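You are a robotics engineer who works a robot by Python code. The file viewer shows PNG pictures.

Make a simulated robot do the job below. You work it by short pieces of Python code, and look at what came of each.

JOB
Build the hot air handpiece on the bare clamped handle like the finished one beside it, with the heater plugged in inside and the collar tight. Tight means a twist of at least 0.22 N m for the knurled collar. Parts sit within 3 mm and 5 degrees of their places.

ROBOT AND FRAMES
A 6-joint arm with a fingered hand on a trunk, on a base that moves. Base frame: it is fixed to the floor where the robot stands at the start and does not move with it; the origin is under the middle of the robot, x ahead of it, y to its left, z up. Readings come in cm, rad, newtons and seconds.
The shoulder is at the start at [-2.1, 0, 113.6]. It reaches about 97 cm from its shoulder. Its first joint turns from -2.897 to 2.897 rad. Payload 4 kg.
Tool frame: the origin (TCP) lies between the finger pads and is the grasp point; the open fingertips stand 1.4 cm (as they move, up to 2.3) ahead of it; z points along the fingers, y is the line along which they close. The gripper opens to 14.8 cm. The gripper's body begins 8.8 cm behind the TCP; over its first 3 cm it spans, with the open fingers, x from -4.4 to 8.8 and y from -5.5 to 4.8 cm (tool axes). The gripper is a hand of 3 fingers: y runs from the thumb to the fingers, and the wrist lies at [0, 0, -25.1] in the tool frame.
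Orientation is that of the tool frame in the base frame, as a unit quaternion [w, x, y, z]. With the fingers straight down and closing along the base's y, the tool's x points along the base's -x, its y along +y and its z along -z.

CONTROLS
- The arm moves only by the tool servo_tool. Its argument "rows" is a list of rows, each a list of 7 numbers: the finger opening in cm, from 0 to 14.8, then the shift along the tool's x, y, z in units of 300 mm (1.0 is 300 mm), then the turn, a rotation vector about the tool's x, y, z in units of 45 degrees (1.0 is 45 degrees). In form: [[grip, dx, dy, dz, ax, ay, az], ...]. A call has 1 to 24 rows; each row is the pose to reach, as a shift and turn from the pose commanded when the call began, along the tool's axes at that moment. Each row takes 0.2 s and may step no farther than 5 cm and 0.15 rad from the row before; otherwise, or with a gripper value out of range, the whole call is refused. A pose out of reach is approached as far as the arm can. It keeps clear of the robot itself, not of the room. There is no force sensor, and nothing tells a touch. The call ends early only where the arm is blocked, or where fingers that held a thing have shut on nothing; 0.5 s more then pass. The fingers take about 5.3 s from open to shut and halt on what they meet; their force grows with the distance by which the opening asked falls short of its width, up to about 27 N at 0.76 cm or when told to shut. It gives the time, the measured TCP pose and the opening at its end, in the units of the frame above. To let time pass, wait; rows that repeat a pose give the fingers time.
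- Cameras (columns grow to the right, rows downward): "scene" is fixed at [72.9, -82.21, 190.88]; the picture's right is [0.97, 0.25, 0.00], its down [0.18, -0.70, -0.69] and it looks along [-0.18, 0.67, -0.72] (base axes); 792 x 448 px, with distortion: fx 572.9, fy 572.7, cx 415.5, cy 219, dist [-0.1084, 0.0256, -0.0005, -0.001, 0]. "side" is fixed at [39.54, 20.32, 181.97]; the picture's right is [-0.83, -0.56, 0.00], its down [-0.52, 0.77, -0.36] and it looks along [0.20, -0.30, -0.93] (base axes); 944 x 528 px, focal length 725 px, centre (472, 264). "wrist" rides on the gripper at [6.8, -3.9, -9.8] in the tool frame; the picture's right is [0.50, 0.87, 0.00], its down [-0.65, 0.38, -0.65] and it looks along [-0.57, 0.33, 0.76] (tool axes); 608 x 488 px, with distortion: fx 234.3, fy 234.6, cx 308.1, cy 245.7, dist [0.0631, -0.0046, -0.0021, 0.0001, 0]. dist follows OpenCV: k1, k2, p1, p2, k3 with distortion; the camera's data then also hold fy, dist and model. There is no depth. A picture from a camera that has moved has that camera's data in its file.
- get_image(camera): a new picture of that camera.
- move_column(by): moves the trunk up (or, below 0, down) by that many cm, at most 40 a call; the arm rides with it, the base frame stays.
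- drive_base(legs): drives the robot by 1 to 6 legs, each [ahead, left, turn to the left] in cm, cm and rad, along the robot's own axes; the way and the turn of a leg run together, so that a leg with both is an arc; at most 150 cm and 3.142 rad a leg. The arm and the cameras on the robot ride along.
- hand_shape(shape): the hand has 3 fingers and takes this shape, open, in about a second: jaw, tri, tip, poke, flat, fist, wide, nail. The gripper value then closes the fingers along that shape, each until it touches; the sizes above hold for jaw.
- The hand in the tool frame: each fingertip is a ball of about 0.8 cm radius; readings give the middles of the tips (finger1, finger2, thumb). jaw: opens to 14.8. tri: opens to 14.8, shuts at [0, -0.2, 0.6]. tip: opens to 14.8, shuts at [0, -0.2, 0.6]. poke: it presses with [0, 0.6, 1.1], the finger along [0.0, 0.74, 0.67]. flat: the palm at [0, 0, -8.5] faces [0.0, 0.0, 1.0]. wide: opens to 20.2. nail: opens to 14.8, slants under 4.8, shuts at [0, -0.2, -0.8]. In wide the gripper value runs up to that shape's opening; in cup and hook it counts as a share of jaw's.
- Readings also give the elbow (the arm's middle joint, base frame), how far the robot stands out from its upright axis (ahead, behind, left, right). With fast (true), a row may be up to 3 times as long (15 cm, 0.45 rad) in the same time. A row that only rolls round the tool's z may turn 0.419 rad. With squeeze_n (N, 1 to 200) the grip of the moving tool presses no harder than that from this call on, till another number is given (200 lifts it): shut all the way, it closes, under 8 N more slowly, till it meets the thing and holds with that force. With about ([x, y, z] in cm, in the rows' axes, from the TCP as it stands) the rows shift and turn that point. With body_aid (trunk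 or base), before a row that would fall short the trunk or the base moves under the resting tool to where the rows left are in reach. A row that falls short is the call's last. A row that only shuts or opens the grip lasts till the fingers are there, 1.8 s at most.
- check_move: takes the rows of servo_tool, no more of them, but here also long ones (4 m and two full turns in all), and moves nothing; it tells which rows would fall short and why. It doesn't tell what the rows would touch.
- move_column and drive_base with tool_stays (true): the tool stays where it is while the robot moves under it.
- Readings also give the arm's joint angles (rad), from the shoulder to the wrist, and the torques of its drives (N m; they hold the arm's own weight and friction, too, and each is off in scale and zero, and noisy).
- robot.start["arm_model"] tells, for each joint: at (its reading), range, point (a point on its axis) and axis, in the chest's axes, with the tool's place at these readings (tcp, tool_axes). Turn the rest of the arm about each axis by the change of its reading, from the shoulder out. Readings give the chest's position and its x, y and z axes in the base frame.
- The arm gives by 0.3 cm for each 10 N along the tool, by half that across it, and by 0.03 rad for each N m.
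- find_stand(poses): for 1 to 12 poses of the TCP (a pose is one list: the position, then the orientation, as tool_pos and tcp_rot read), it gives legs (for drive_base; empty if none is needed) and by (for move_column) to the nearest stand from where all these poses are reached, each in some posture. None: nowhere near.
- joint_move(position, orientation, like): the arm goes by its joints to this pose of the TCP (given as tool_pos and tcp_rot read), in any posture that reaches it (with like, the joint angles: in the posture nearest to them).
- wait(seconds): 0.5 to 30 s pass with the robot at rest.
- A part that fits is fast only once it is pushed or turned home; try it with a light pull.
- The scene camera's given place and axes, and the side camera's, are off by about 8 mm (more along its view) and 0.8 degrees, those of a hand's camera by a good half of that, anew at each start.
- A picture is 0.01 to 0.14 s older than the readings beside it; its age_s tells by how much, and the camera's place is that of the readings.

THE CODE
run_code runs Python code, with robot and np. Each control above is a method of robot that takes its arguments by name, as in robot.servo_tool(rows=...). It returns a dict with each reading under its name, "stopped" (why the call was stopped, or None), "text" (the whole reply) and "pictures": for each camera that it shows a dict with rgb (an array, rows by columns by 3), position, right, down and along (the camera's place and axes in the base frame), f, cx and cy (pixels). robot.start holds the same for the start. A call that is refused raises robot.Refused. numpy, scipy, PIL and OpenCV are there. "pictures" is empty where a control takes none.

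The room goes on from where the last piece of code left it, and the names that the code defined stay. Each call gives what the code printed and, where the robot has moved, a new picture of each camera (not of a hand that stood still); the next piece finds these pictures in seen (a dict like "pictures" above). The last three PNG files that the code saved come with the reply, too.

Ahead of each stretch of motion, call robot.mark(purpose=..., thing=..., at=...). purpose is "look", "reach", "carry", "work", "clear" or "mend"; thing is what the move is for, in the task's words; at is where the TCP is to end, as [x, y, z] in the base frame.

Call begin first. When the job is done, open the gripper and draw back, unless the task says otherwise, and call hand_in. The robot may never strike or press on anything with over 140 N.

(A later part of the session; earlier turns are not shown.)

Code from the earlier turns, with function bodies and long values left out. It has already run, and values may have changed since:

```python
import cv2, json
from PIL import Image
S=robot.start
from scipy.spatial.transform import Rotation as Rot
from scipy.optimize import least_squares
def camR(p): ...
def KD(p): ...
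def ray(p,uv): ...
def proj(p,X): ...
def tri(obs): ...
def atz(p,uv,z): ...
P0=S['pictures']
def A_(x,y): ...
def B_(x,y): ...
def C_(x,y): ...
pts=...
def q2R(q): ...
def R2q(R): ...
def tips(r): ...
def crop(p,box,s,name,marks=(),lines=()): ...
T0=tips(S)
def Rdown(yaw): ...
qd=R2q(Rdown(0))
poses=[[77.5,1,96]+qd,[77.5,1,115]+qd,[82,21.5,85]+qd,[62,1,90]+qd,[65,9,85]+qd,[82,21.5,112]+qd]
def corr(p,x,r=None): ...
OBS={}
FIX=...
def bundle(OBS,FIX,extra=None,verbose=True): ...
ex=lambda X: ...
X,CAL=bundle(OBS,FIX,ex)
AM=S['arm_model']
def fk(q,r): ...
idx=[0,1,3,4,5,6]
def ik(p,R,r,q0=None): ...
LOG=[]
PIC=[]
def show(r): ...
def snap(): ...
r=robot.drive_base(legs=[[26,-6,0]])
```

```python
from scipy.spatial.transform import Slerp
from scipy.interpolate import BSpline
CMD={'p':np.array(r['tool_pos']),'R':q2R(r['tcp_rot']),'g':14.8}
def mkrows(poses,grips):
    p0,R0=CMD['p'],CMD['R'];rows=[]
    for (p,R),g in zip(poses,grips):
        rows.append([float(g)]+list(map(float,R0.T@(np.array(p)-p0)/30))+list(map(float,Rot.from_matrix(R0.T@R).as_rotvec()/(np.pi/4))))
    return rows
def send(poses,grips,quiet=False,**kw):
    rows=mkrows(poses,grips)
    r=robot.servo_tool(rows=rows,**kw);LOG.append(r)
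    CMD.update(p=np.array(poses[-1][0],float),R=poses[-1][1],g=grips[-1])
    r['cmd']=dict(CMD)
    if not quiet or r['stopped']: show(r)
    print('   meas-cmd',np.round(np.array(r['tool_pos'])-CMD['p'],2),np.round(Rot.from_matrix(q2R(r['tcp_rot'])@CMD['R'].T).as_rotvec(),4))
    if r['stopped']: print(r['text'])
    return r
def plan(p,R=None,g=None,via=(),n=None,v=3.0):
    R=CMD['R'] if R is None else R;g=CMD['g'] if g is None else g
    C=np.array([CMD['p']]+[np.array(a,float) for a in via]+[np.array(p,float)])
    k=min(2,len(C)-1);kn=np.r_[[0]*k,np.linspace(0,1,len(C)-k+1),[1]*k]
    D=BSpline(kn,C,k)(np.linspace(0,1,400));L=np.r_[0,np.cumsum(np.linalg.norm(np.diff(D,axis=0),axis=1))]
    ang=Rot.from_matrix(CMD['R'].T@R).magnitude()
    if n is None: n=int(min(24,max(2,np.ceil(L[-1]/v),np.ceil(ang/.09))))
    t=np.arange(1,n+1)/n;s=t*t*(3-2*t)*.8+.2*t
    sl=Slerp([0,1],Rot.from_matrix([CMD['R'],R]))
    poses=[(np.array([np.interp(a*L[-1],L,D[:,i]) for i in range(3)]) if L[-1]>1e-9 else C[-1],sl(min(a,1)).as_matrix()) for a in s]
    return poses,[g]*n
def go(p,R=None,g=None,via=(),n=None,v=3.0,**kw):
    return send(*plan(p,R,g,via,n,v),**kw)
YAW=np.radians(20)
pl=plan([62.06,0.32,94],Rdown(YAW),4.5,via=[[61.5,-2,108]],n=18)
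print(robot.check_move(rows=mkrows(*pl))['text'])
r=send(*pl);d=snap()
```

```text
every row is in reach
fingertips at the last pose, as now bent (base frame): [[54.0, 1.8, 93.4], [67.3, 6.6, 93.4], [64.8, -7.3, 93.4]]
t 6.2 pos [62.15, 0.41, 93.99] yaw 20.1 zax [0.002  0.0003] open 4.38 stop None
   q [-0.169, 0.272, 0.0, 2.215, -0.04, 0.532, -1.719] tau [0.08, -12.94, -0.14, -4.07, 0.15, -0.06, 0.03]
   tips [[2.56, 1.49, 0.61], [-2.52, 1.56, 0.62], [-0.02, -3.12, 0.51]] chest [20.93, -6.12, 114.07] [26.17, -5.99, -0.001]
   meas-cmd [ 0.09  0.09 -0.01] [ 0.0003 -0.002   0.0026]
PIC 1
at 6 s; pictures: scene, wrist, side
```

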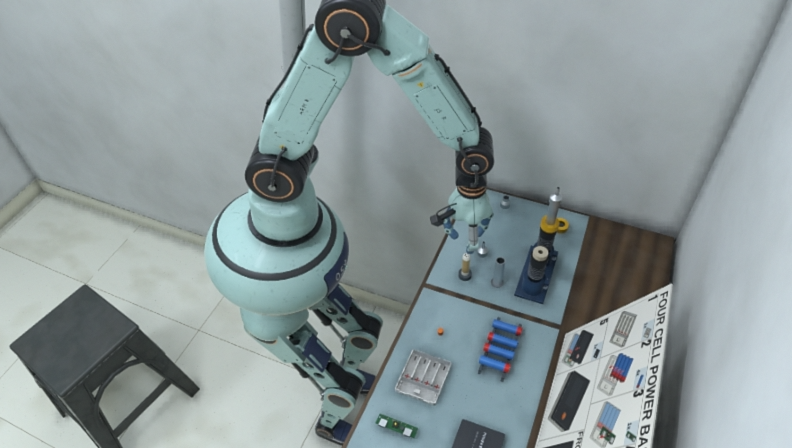

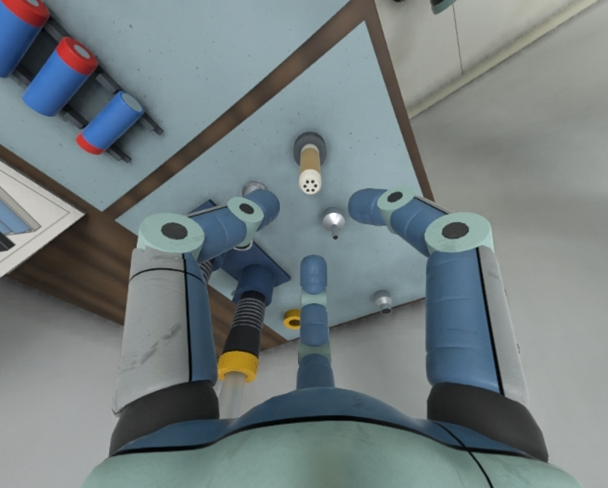

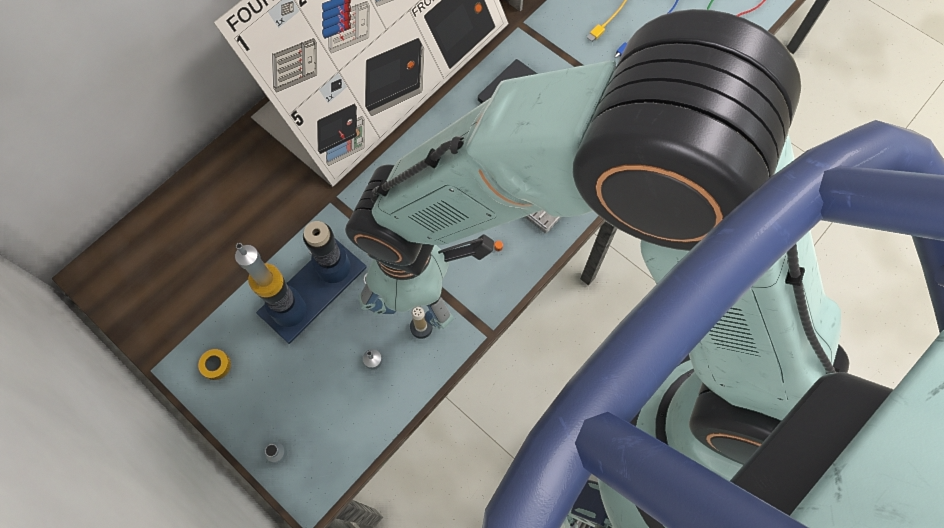

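```python
def cam(i,c): return corr(PIC[i][c],CAL[c])
allX=np.array(list(X.values()))
crop(PIC[0]['wrist'],(320,160,470,370),6,'a.png',proj(cam(0,'wrist'),allX))
crop(PIC[1]['wrist'],(270,120,410,340),6,'b.png',proj(cam(1,'wrist'),np.r_[allX,tips(PIC[1]['r'])]))
crop(PIC[1]['wrist'],(90,0,400,260),4,'c.png',proj(cam(1,'wrist'),np.r_[allX,tips(PIC[1]['r'])]))
```

```text
at 6 s; pictures: a.png, b.png, c.png
```

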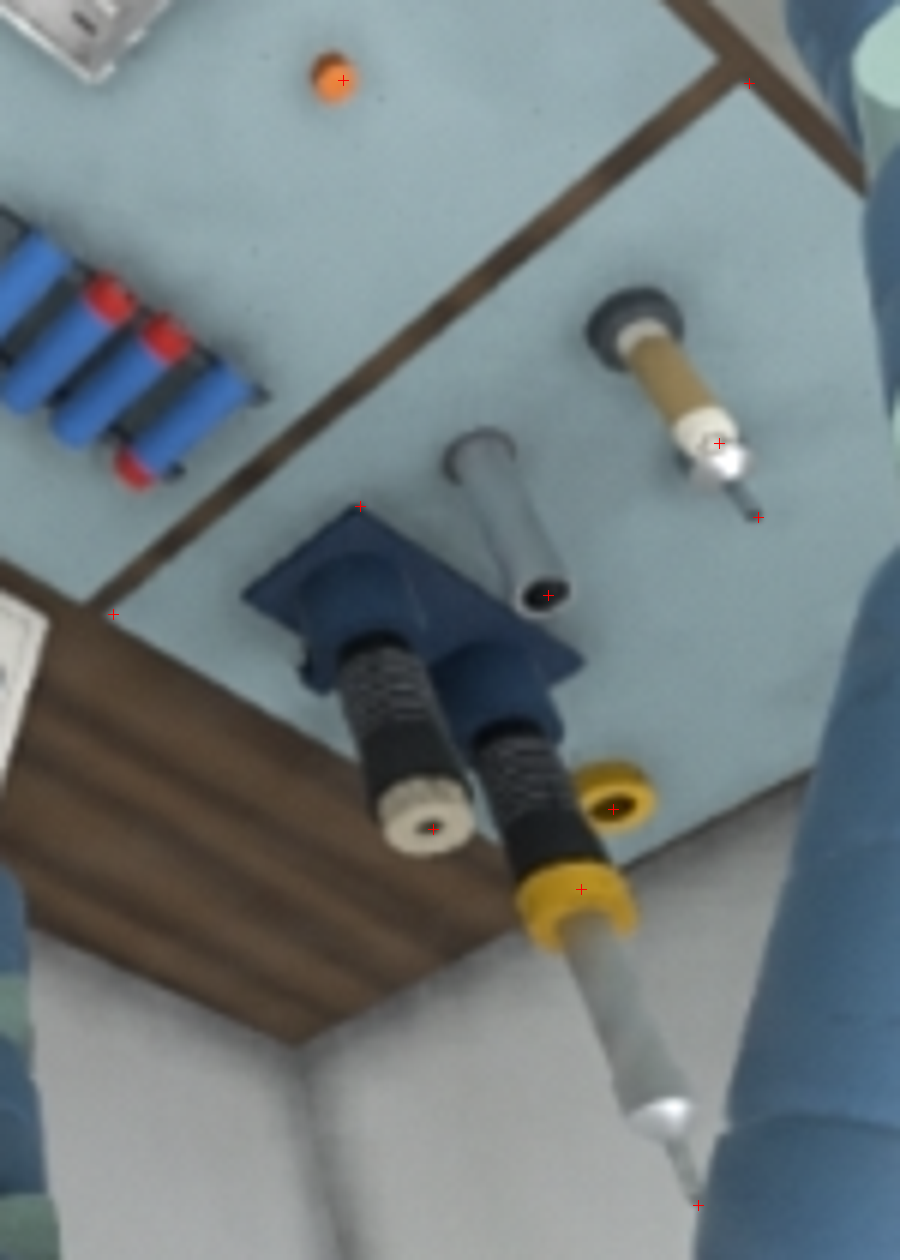

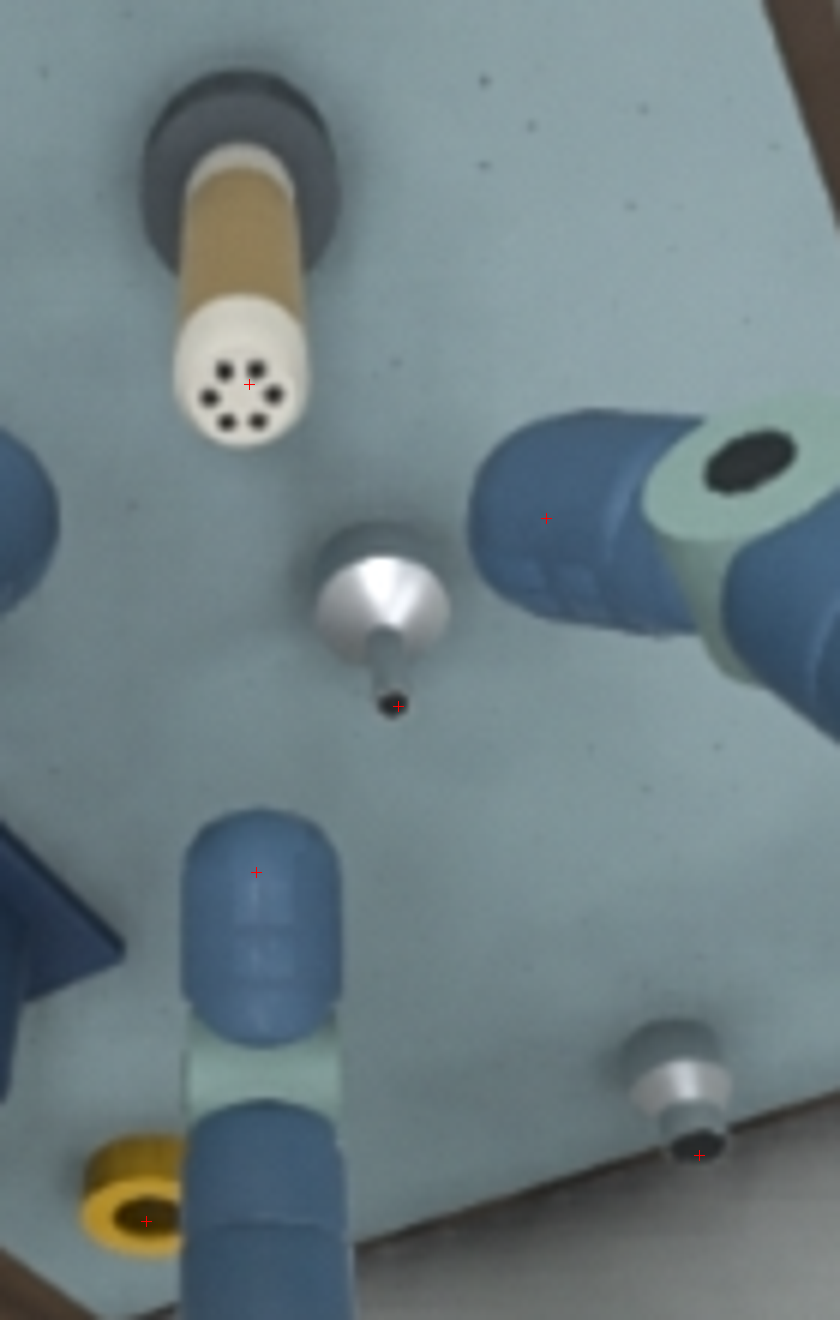

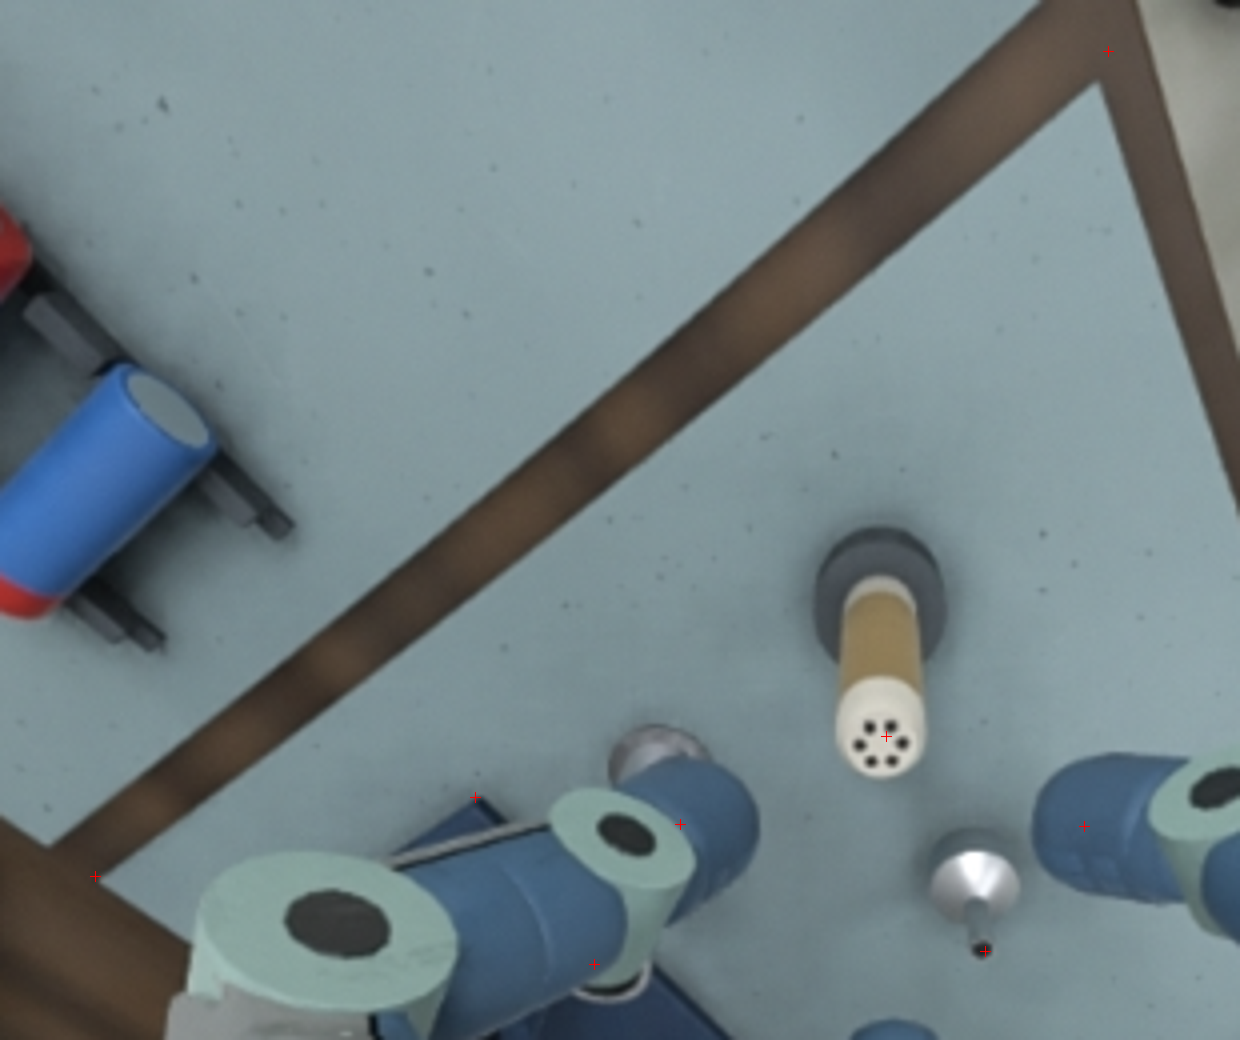

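```python
def U(box,s,x,y): return np.array([box[0]+x/s-.5,box[1]+y/s-.5])
def add(i,c,box,s,dct,sg=.4):
    for k,(x,y) in dct.items(): OBS.setdefault(k,[]).append((c,PIC[i][c],U(box,s,x,y),sg))
add(0,'wrist',(320,160),6,{'socket':(429,826),'barreltop':(544,594),'nozzletip':(753,517),'collartop':(612,805),'platecorner':(357,508),'matcorner':(741,84),'matcorner3':(111,614),'orange':(336,83)},.5)
add(1,'wrist',(270,120),6,{'heatertop':(241.5,396),'nozzletip':(392,704),'decoytip':(697,1146),'collartop':(148,1215)})
add(1,'wrist',(90,0),4,{'matcorner':(1099,80),'matcorner3':(97,878),'platecorner':(478,801)},.6)
# fingertips in wrist pictures
t1=tips(PIC[1]['r'])
FIX+= [('wrist',PIC[1]['wrist'],t1[1],U((270,120),6,262,878),1.5),('wrist',PIC[1]['wrist'],t1[0],U((270,120),6,558,520),2.5),('wrist',PIC[1]['wrist'],t1[2],U((90,0),4,699,824),2.5)]
X,CAL=bundle(OBS,FIX,ex)
crop(P0['side'],(440,220,540,360),7,'a.png',proj(corr(P0['side'],CAL['side']),np.array(list(X.values()))))
crop(P0['scene'],(410,170,600,345),6,'b.png',proj(corr(P0['scene'],CAL['scene']),np.array(list(X.values()))))
```

```text
cost 24.33913900789509 132
side [ 0.184  -0.0406 -0.0114  0.0007  0.0043 -0.0007]
scene [-0.0707  0.6194 -0.0617  0.0219  0.0064 -0.0164]
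wrist [-4.053e-01  1.017e-01 -5.998e-01  1.700e-03 -1.000e-04 -3.000e-03]
socket [78.37  0.14 94.01] [0.14 0.13 0.18] [[0.0, 0.0], [0.1, 0.1], [0.0, 0.1]]
modeltip [ 79.59   8.98 105.36] [0.15 0.15 0.18] [[-0.1, -0.0], [-0.2, 0.1]]
barreltop [7.008e+01 8.000e-02 8.863e+01] [0.12 0.12 0.19] [[0.1, -0.1], [0.1, -0.0], [0.4, -0.2], [-0.1, 0.1]]
heatertop [62.25  0.28 88.02] [0.09 0.11 0.18] [[-0.1, -0.3], [0.5, 0.1], [0.5, 0.2], [0.1, -0.2]]
nozzletip [65.18  8.11 84.4 ] [0.1  0.14 0.2 ] [[0.2, 0.0], [0.2, 0.2], [0.0, -0.0], [-0.2, -0.2], [0.1, 0.2]]
decoytip [68.28 25.83 83.29] [0.12 0.19 0.21] [[0.6, 0.5], [0.3, 0.3], [0.2, -0.1], [-0.4, 0.3]]
collartop [83.29 21.28 81.61] [0.16 0.19 0.23] [[0.1, 0.2], [-0.1, 0.2], [0.2, -0.2], [-0.3, 0.2], [-0.1, 0.2]]
platecorner [74.58 -2.74 80.56] [0.13 0.12 0.21] [[0.1, 0.1], [0.1, -0.3], [-0.2, -0.0], [-0.1, -0.2], [-0.0, 0.0]]
matcorner [53.67 -3.94 80.28] [0.09 0.1  0.2 ] [[-1.0, 0.4], [-0.8, -0.7], [-0.8, -0.0], [0.2, 0.4], [-0.2, -0.5]]
matcorner2 [90.44 27.13 80.28] [0.19 0.22 0.2 ] [[-0.2, -0.4], [-0.3, -0.3], [0.5, -0.3]]
matcorner3 [85.62 -8.13 80.29] [0.16 0.13 0.2 ] [[0.2, -0.3], [0.2, 0.3], [-0.1, -0.4], [-0.3, 0.1], [0.6, 0.1]]
orange [ 60.05 -16.51  81.05] [0.11 0.11 0.2 ] [[-0.0, 0.1], [-0.1, 0.3], [0.0, 0.3], [0.1, -0.0]]
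at 6 s; pictures: a.png, b.png
```

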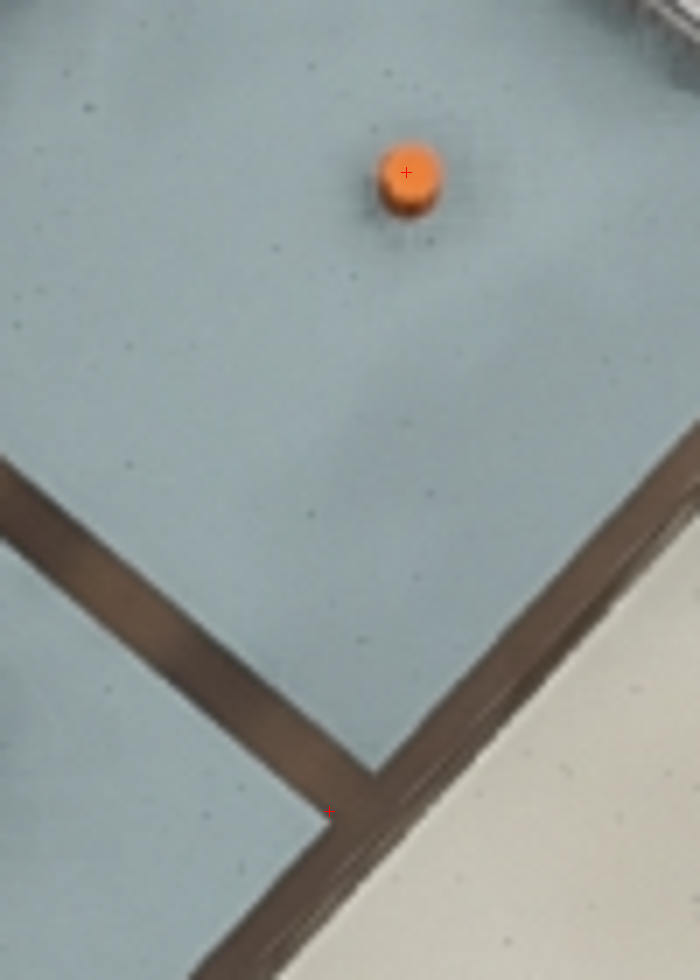

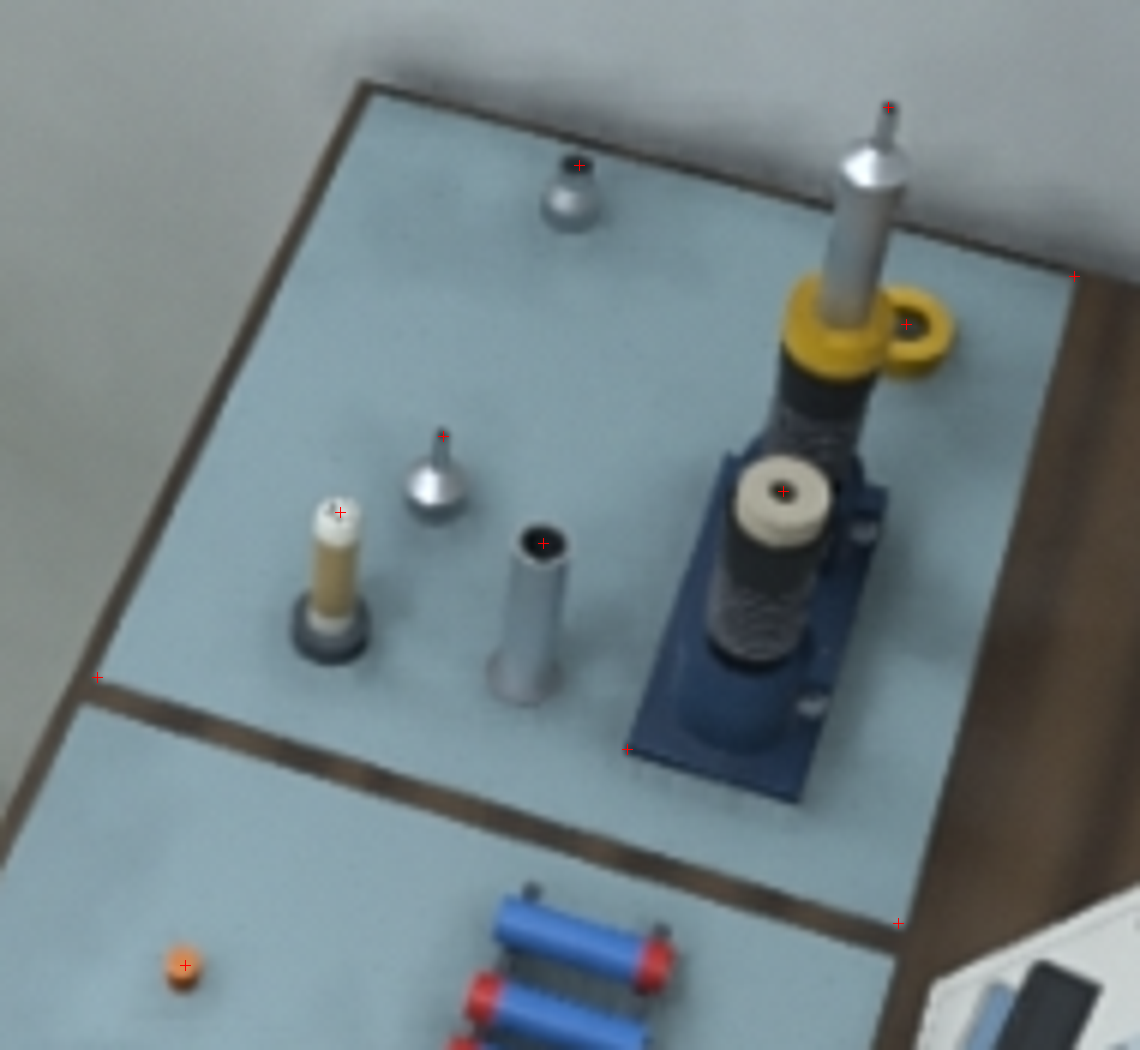

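```python
OBS['matcorner'][0]=('side',P0['side'],U((440,220),7,333,823),.5)
OBS['matcorner'][1]=('scene',P0['scene'],U((410,170),6,97,678),.5)
OBS['orange'][0]=('side',P0['side'],U((440,220),7,411,173),.5)
X,CAL=bundle(OBS,FIX,ex,False);print({k:np.round(v,2).tolist() for k,v in X.items()},CAL)
def circ(c,r,z=None,n=48,R=np.eye(3)):
    t=np.linspace(0,2*np.pi,n);c=np.array([c[0],c[1],c[2] if z is None else z])
    return c+np.c_[r*np.cos(t),r*np.sin(t),0*t]@R.T
def ov(p,box,s,name,cs,marks=()): return crop(p,box,s,name,[proj(p,m) for m in marks],[proj(p,c) for c in cs])
def zon(p,uv,c):
    o,d=ray(p,uv);t=((np.array(c[:2])-o[:2])@d[:2])/(d[:2]@d[:2]);P=o+t*d
    return P[2],np.linalg.norm(P[:2]-c[:2])
H=X['heatertop'];Bx=X['barreltop'];Sx=X['socket'];Mx=X['modeltip'];Nx=X['nozzletip'];Cx=X['collartop'];ZT=X['matcorner'][2]
cs=[circ(H,.8),circ(H,.8,H[2]-1.2),circ(H,.8,81.8),circ(H,1.6,81.2),circ(H,1.6,ZT),circ(Bx,1.1),circ(Bx,.88),circ(Bx,1.5,ZT+.1),circ(Sx,.52),circ(Sx,1.7),circ(Sx,1.7,93),
circ(Mx,.38),circ(Mx,1.28,102.6),circ(Mx,2.3,94.6),circ(Mx,2.3,93),circ(Nx,.38),circ(Nx,1.28,81.7),circ(Nx,1.28,ZT),circ(Cx,2.3),circ(Cx,1.2),circ(Cx,2.3,ZT)]
ov(cam(1,'wrist'),(270,120,410,340),6,'a.png',cs)
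ov(cam(0,'side'),(190,210,440,390),6,'b.png',cs)
ov(cam(0,'wrist'),(340,190,470,370),7,'c.png',cs);
```

```text
{'socket': [78.33, 0.1, 94.03], 'modeltip': [79.54, 8.96, 105.34], 'barreltop': [70.05, 0.03, 88.67], 'heatertop': [62.21, 0.25, 88.09], 'nozzletip': [65.14, 8.05, 84.47], 'decoytip': [68.22, 25.72, 83.35], 'collartop': [83.23, 21.21, 81.64], 'platecorner': [74.56, -2.77, 80.58], 'matcorner': [53.6, -3.89, 80.24], 'matcorner2': [90.39, 27.07, 80.24], 'matcorner3': [85.63, -8.16, 80.26], 'orange': [59.99, -16.57, 81.14]} {'side': array([ 0.29192662,  0.12598457,  0.10443081, -0.00160332,  0.00508299,
        0.00101459]), 'scene': array([-0.10476888,  0.54356716,  0.0524556 ,  0.022748  ,  0.00626245,
       -0.01587544]), 'wrist': array([-3.89991593e-01,  1.07551913e-01, -6.25190789e-01,  1.07271043e-03,
        5.70834315e-05, -3.95050075e-03])}
at 6 s; pictures: a.png, b.png, c.png
```

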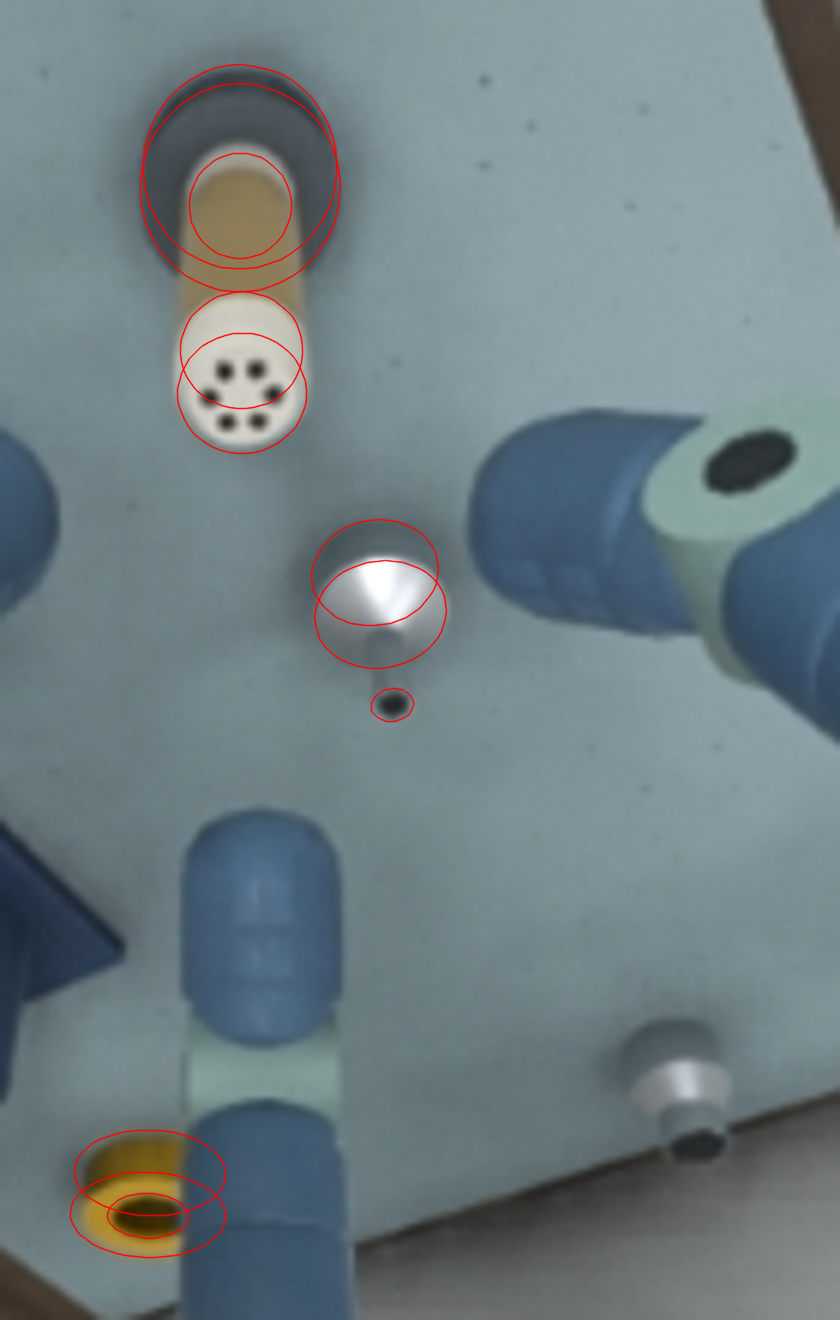

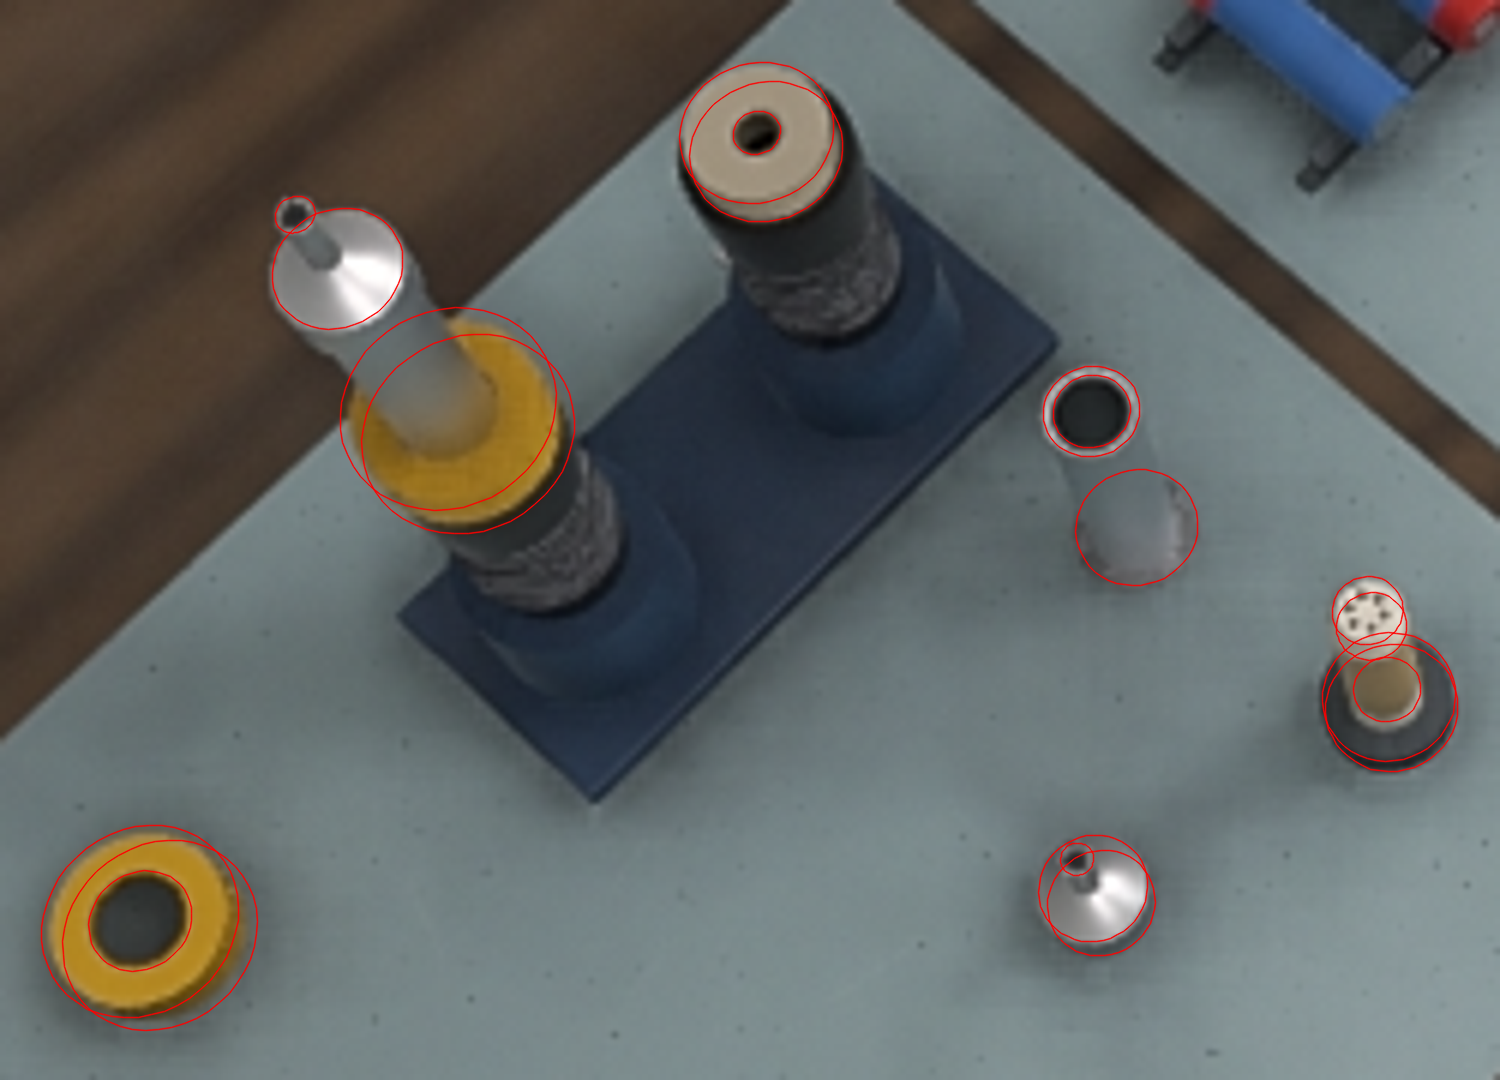

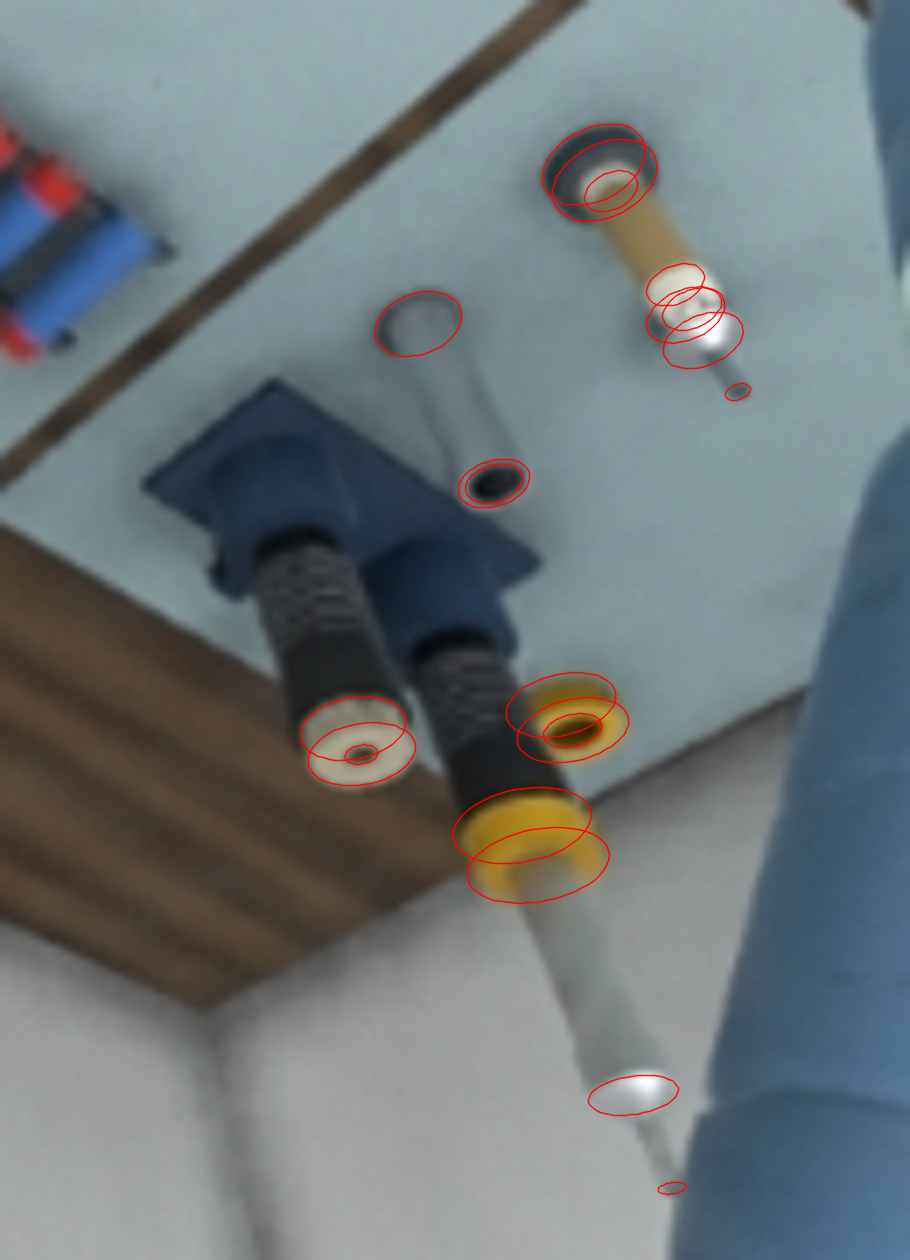

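```python
robot.mark(purpose='reach',thing='heater',at=[62.21,0.25,87.1])
r=go([62.15,0.19,87.1],g=2.8,n=5);d=snap()
i=len(PIC)-1
ov(cam(i,'wrist'),(240,140,390,320),6,'a.png',cs[:5],tips(r));
```

```text
t 7.7 pos [62.13, 0.25, 87.04] yaw 20.1 zax [0.002  0.0003] open 2.84 stop None
   q [-0.164, 0.443, 0.0, 2.224, -0.056, 0.351, -1.707] tau [-0.43, -14.41, -0.13, -2.75, -0.02, -0.05, 0.11]
   tips [[1.77, 1.16, 0.6], [-1.91, 1.24, 0.59], [-0.07, -2.13, 0.66]] chest [20.92, -6.13, 114.07] [26.17, -5.99, -0.001]
   meas-cmd [-0.02  0.06 -0.06] [ 0.0003 -0.002   0.0026]
PIC 2
at 8 s; pictures: scene, wrist, side, a.png
```

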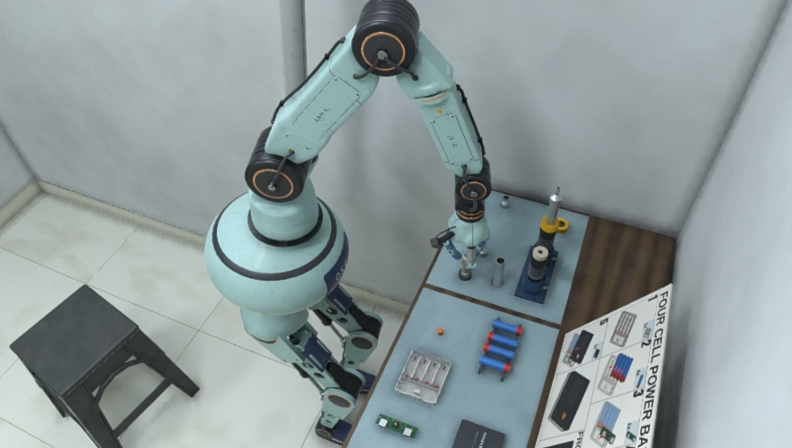

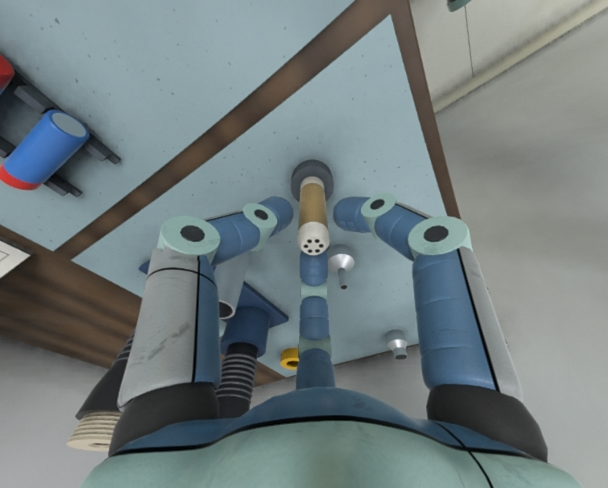

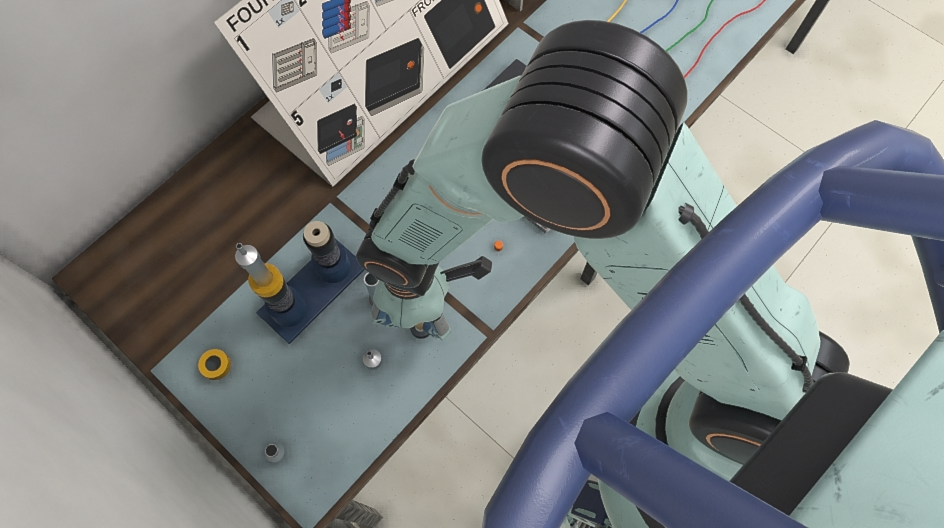

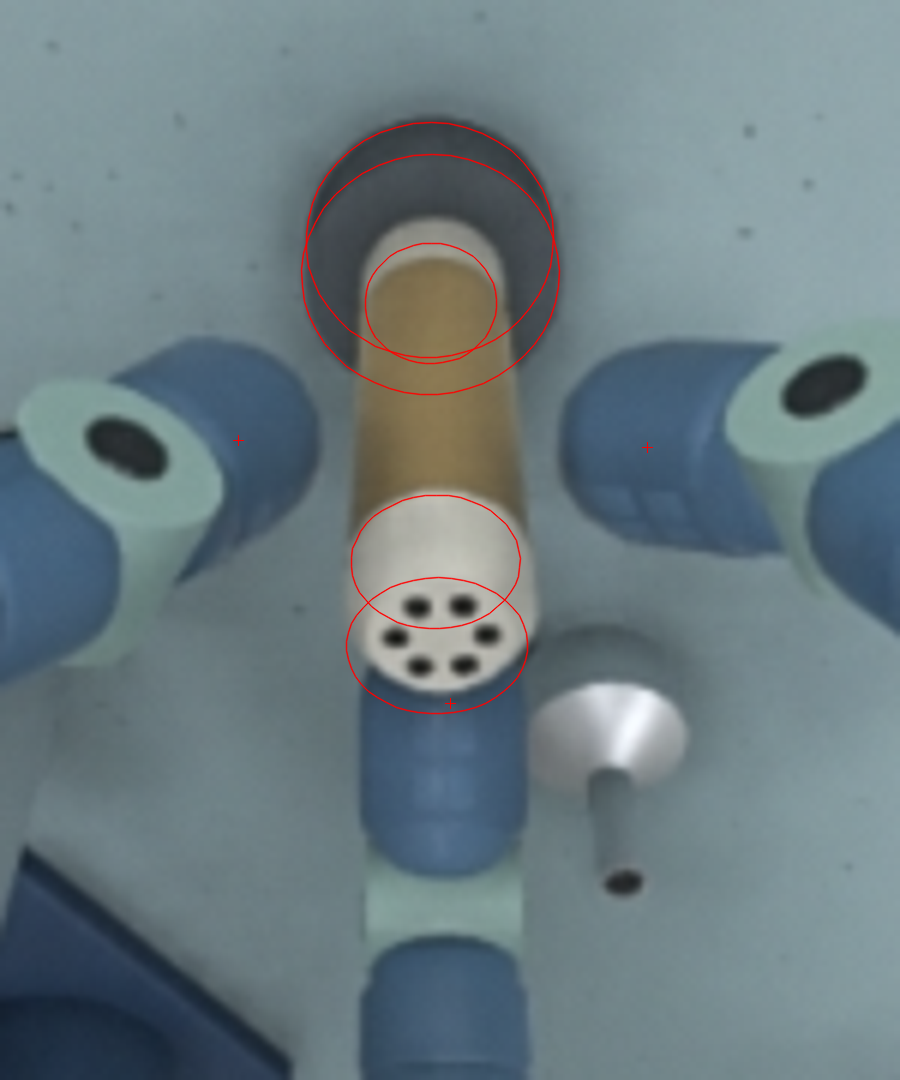

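```python
add(2,'wrist',(240,140),6,{'heatertop':(441,636),'nozzletip':(623,882)})
X,CAL=bundle(OBS,FIX,ex,False);print({k:np.round(v,2).tolist() for k,v in X.items()},CAL)
print(tips(r).mean(0))
crop(PIC[2]['wrist'],(40,230,430,470),3,'a.png',proj(cam(2,'wrist'),np.array(list(X.values()))));
crop(PIC[2]['wrist'],(50,380,150,470),8,'b.png',proj(cam(2,'wrist'),np.array(list(X.values()))));
crop(PIC[2]['wrist'],(350,0,430,60),8,'c.png',proj(cam(2,'wrist'),np.array(list(X.values()))));
```

```text
{'socket': [78.4, 0.16, 93.91], 'modeltip': [79.63, 9.04, 105.24], 'barreltop': [70.1, 0.09, 88.54], 'heatertop': [62.26, 0.34, 87.85], 'nozzletip': [65.18, 8.15, 84.26], 'decoytip': [68.27, 25.84, 83.22], 'collartop': [83.31, 21.3, 81.49], 'platecorner': [74.6, -2.74, 80.45], 'matcorner': [53.59, -3.85, 80.11], 'matcorner2': [90.46, 27.16, 80.11], 'matcorner3': [85.68, -8.14, 80.13], 'orange': [59.99, -16.54, 81.02]} {'side': array([ 0.11293061,  0.14314632, -0.027031  , -0.00110283,  0.00367577,
        0.00084668]), 'scene': array([-0.06545161,  0.54849316, -0.06702979,  0.02288537,  0.00632122,
       -0.01659489]), 'wrist': array([-4.11812774e-01,  1.43867059e-01, -5.73566628e-01, -6.31700403e-04,
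       -5.57407048e-04, -4.88815020e-03])}
[62.16592869  0.35881982 86.42344088]
at 8 s; pictures: a.png, b.png, c.png
```

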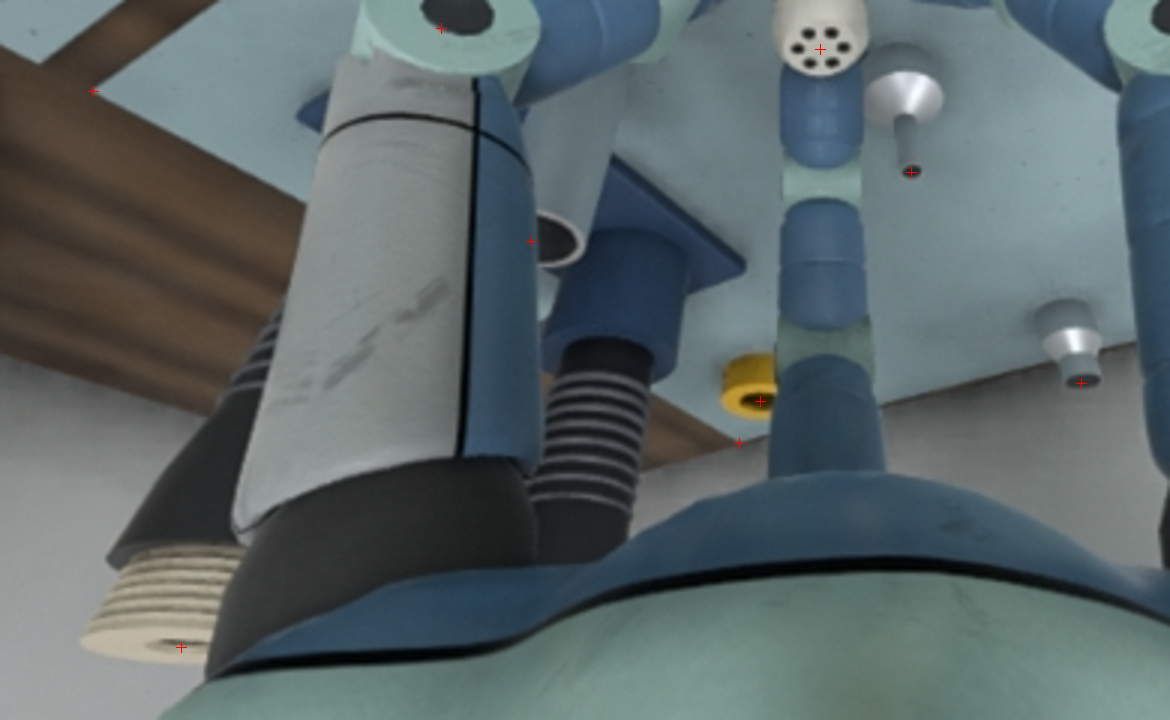

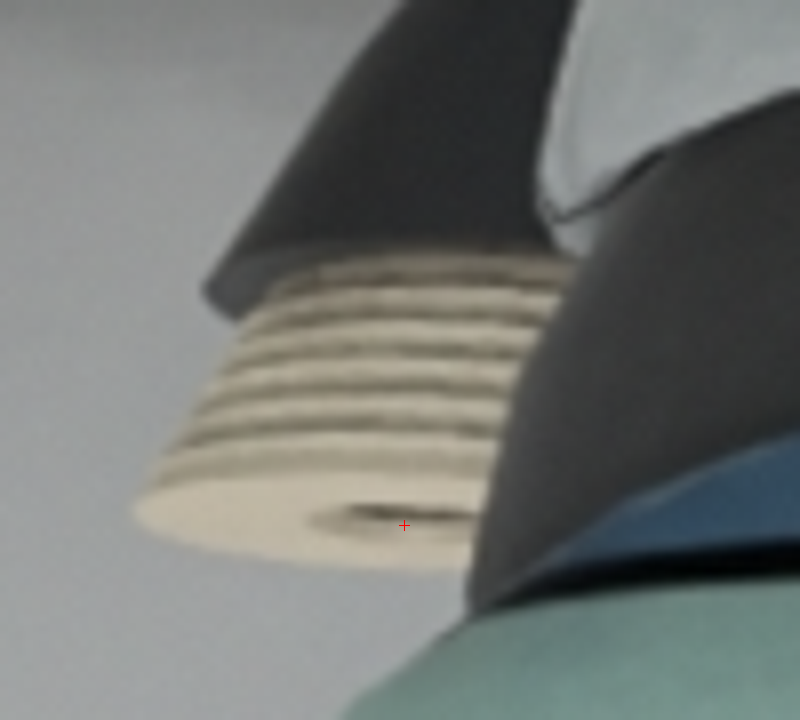

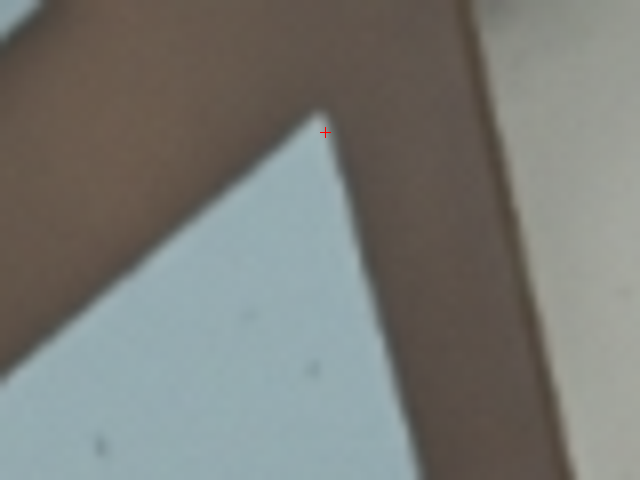

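```python
add(2,'wrist',(350,0),8,{'matcorner':(324,107)},.6)
add(2,'wrist',(40,230),3,{'matcorner3':(93,91),'decoytip':(1082,381),'matcorner2':(739,443)},.6)
add(2,'wrist',(50,380),8,{'socket':(402,521)},.8)
def grip(g,n=1,**kw): return send([(CMD['p'],CMD['R'])]*n,[g]*n,**kw)
r=grip(0,squeeze_n=20);d=snap()
ov(cam(len(PIC)-1,'wrist'),(240,140,390,320),6,'a.png',[],tips(r));
```

```text
t 9.0 pos [62.13, 0.25, 87.05] yaw 20.1 zax [0.0039 0.0007] open 1.46 stop None
   q [-0.164, 0.443, 0.0, 2.225, -0.058, 0.349, -1.705] tau [-0.5, -14.05, -0.1, -3.1, 0.06, 0.02, 0.07]
   tips [[1.24, 0.73, 0.51], [-1.09, 0.66, 0.47], [-0.04, -1.33, 0.48]] chest [20.92, -6.13, 114.07] [26.17, -5.99, -0.001]
   meas-cmd [-0.02  0.06 -0.05] [ 0.0007 -0.0039  0.0026]
PIC 3
at 9 s; pictures: scene, wrist, side, a.png
```

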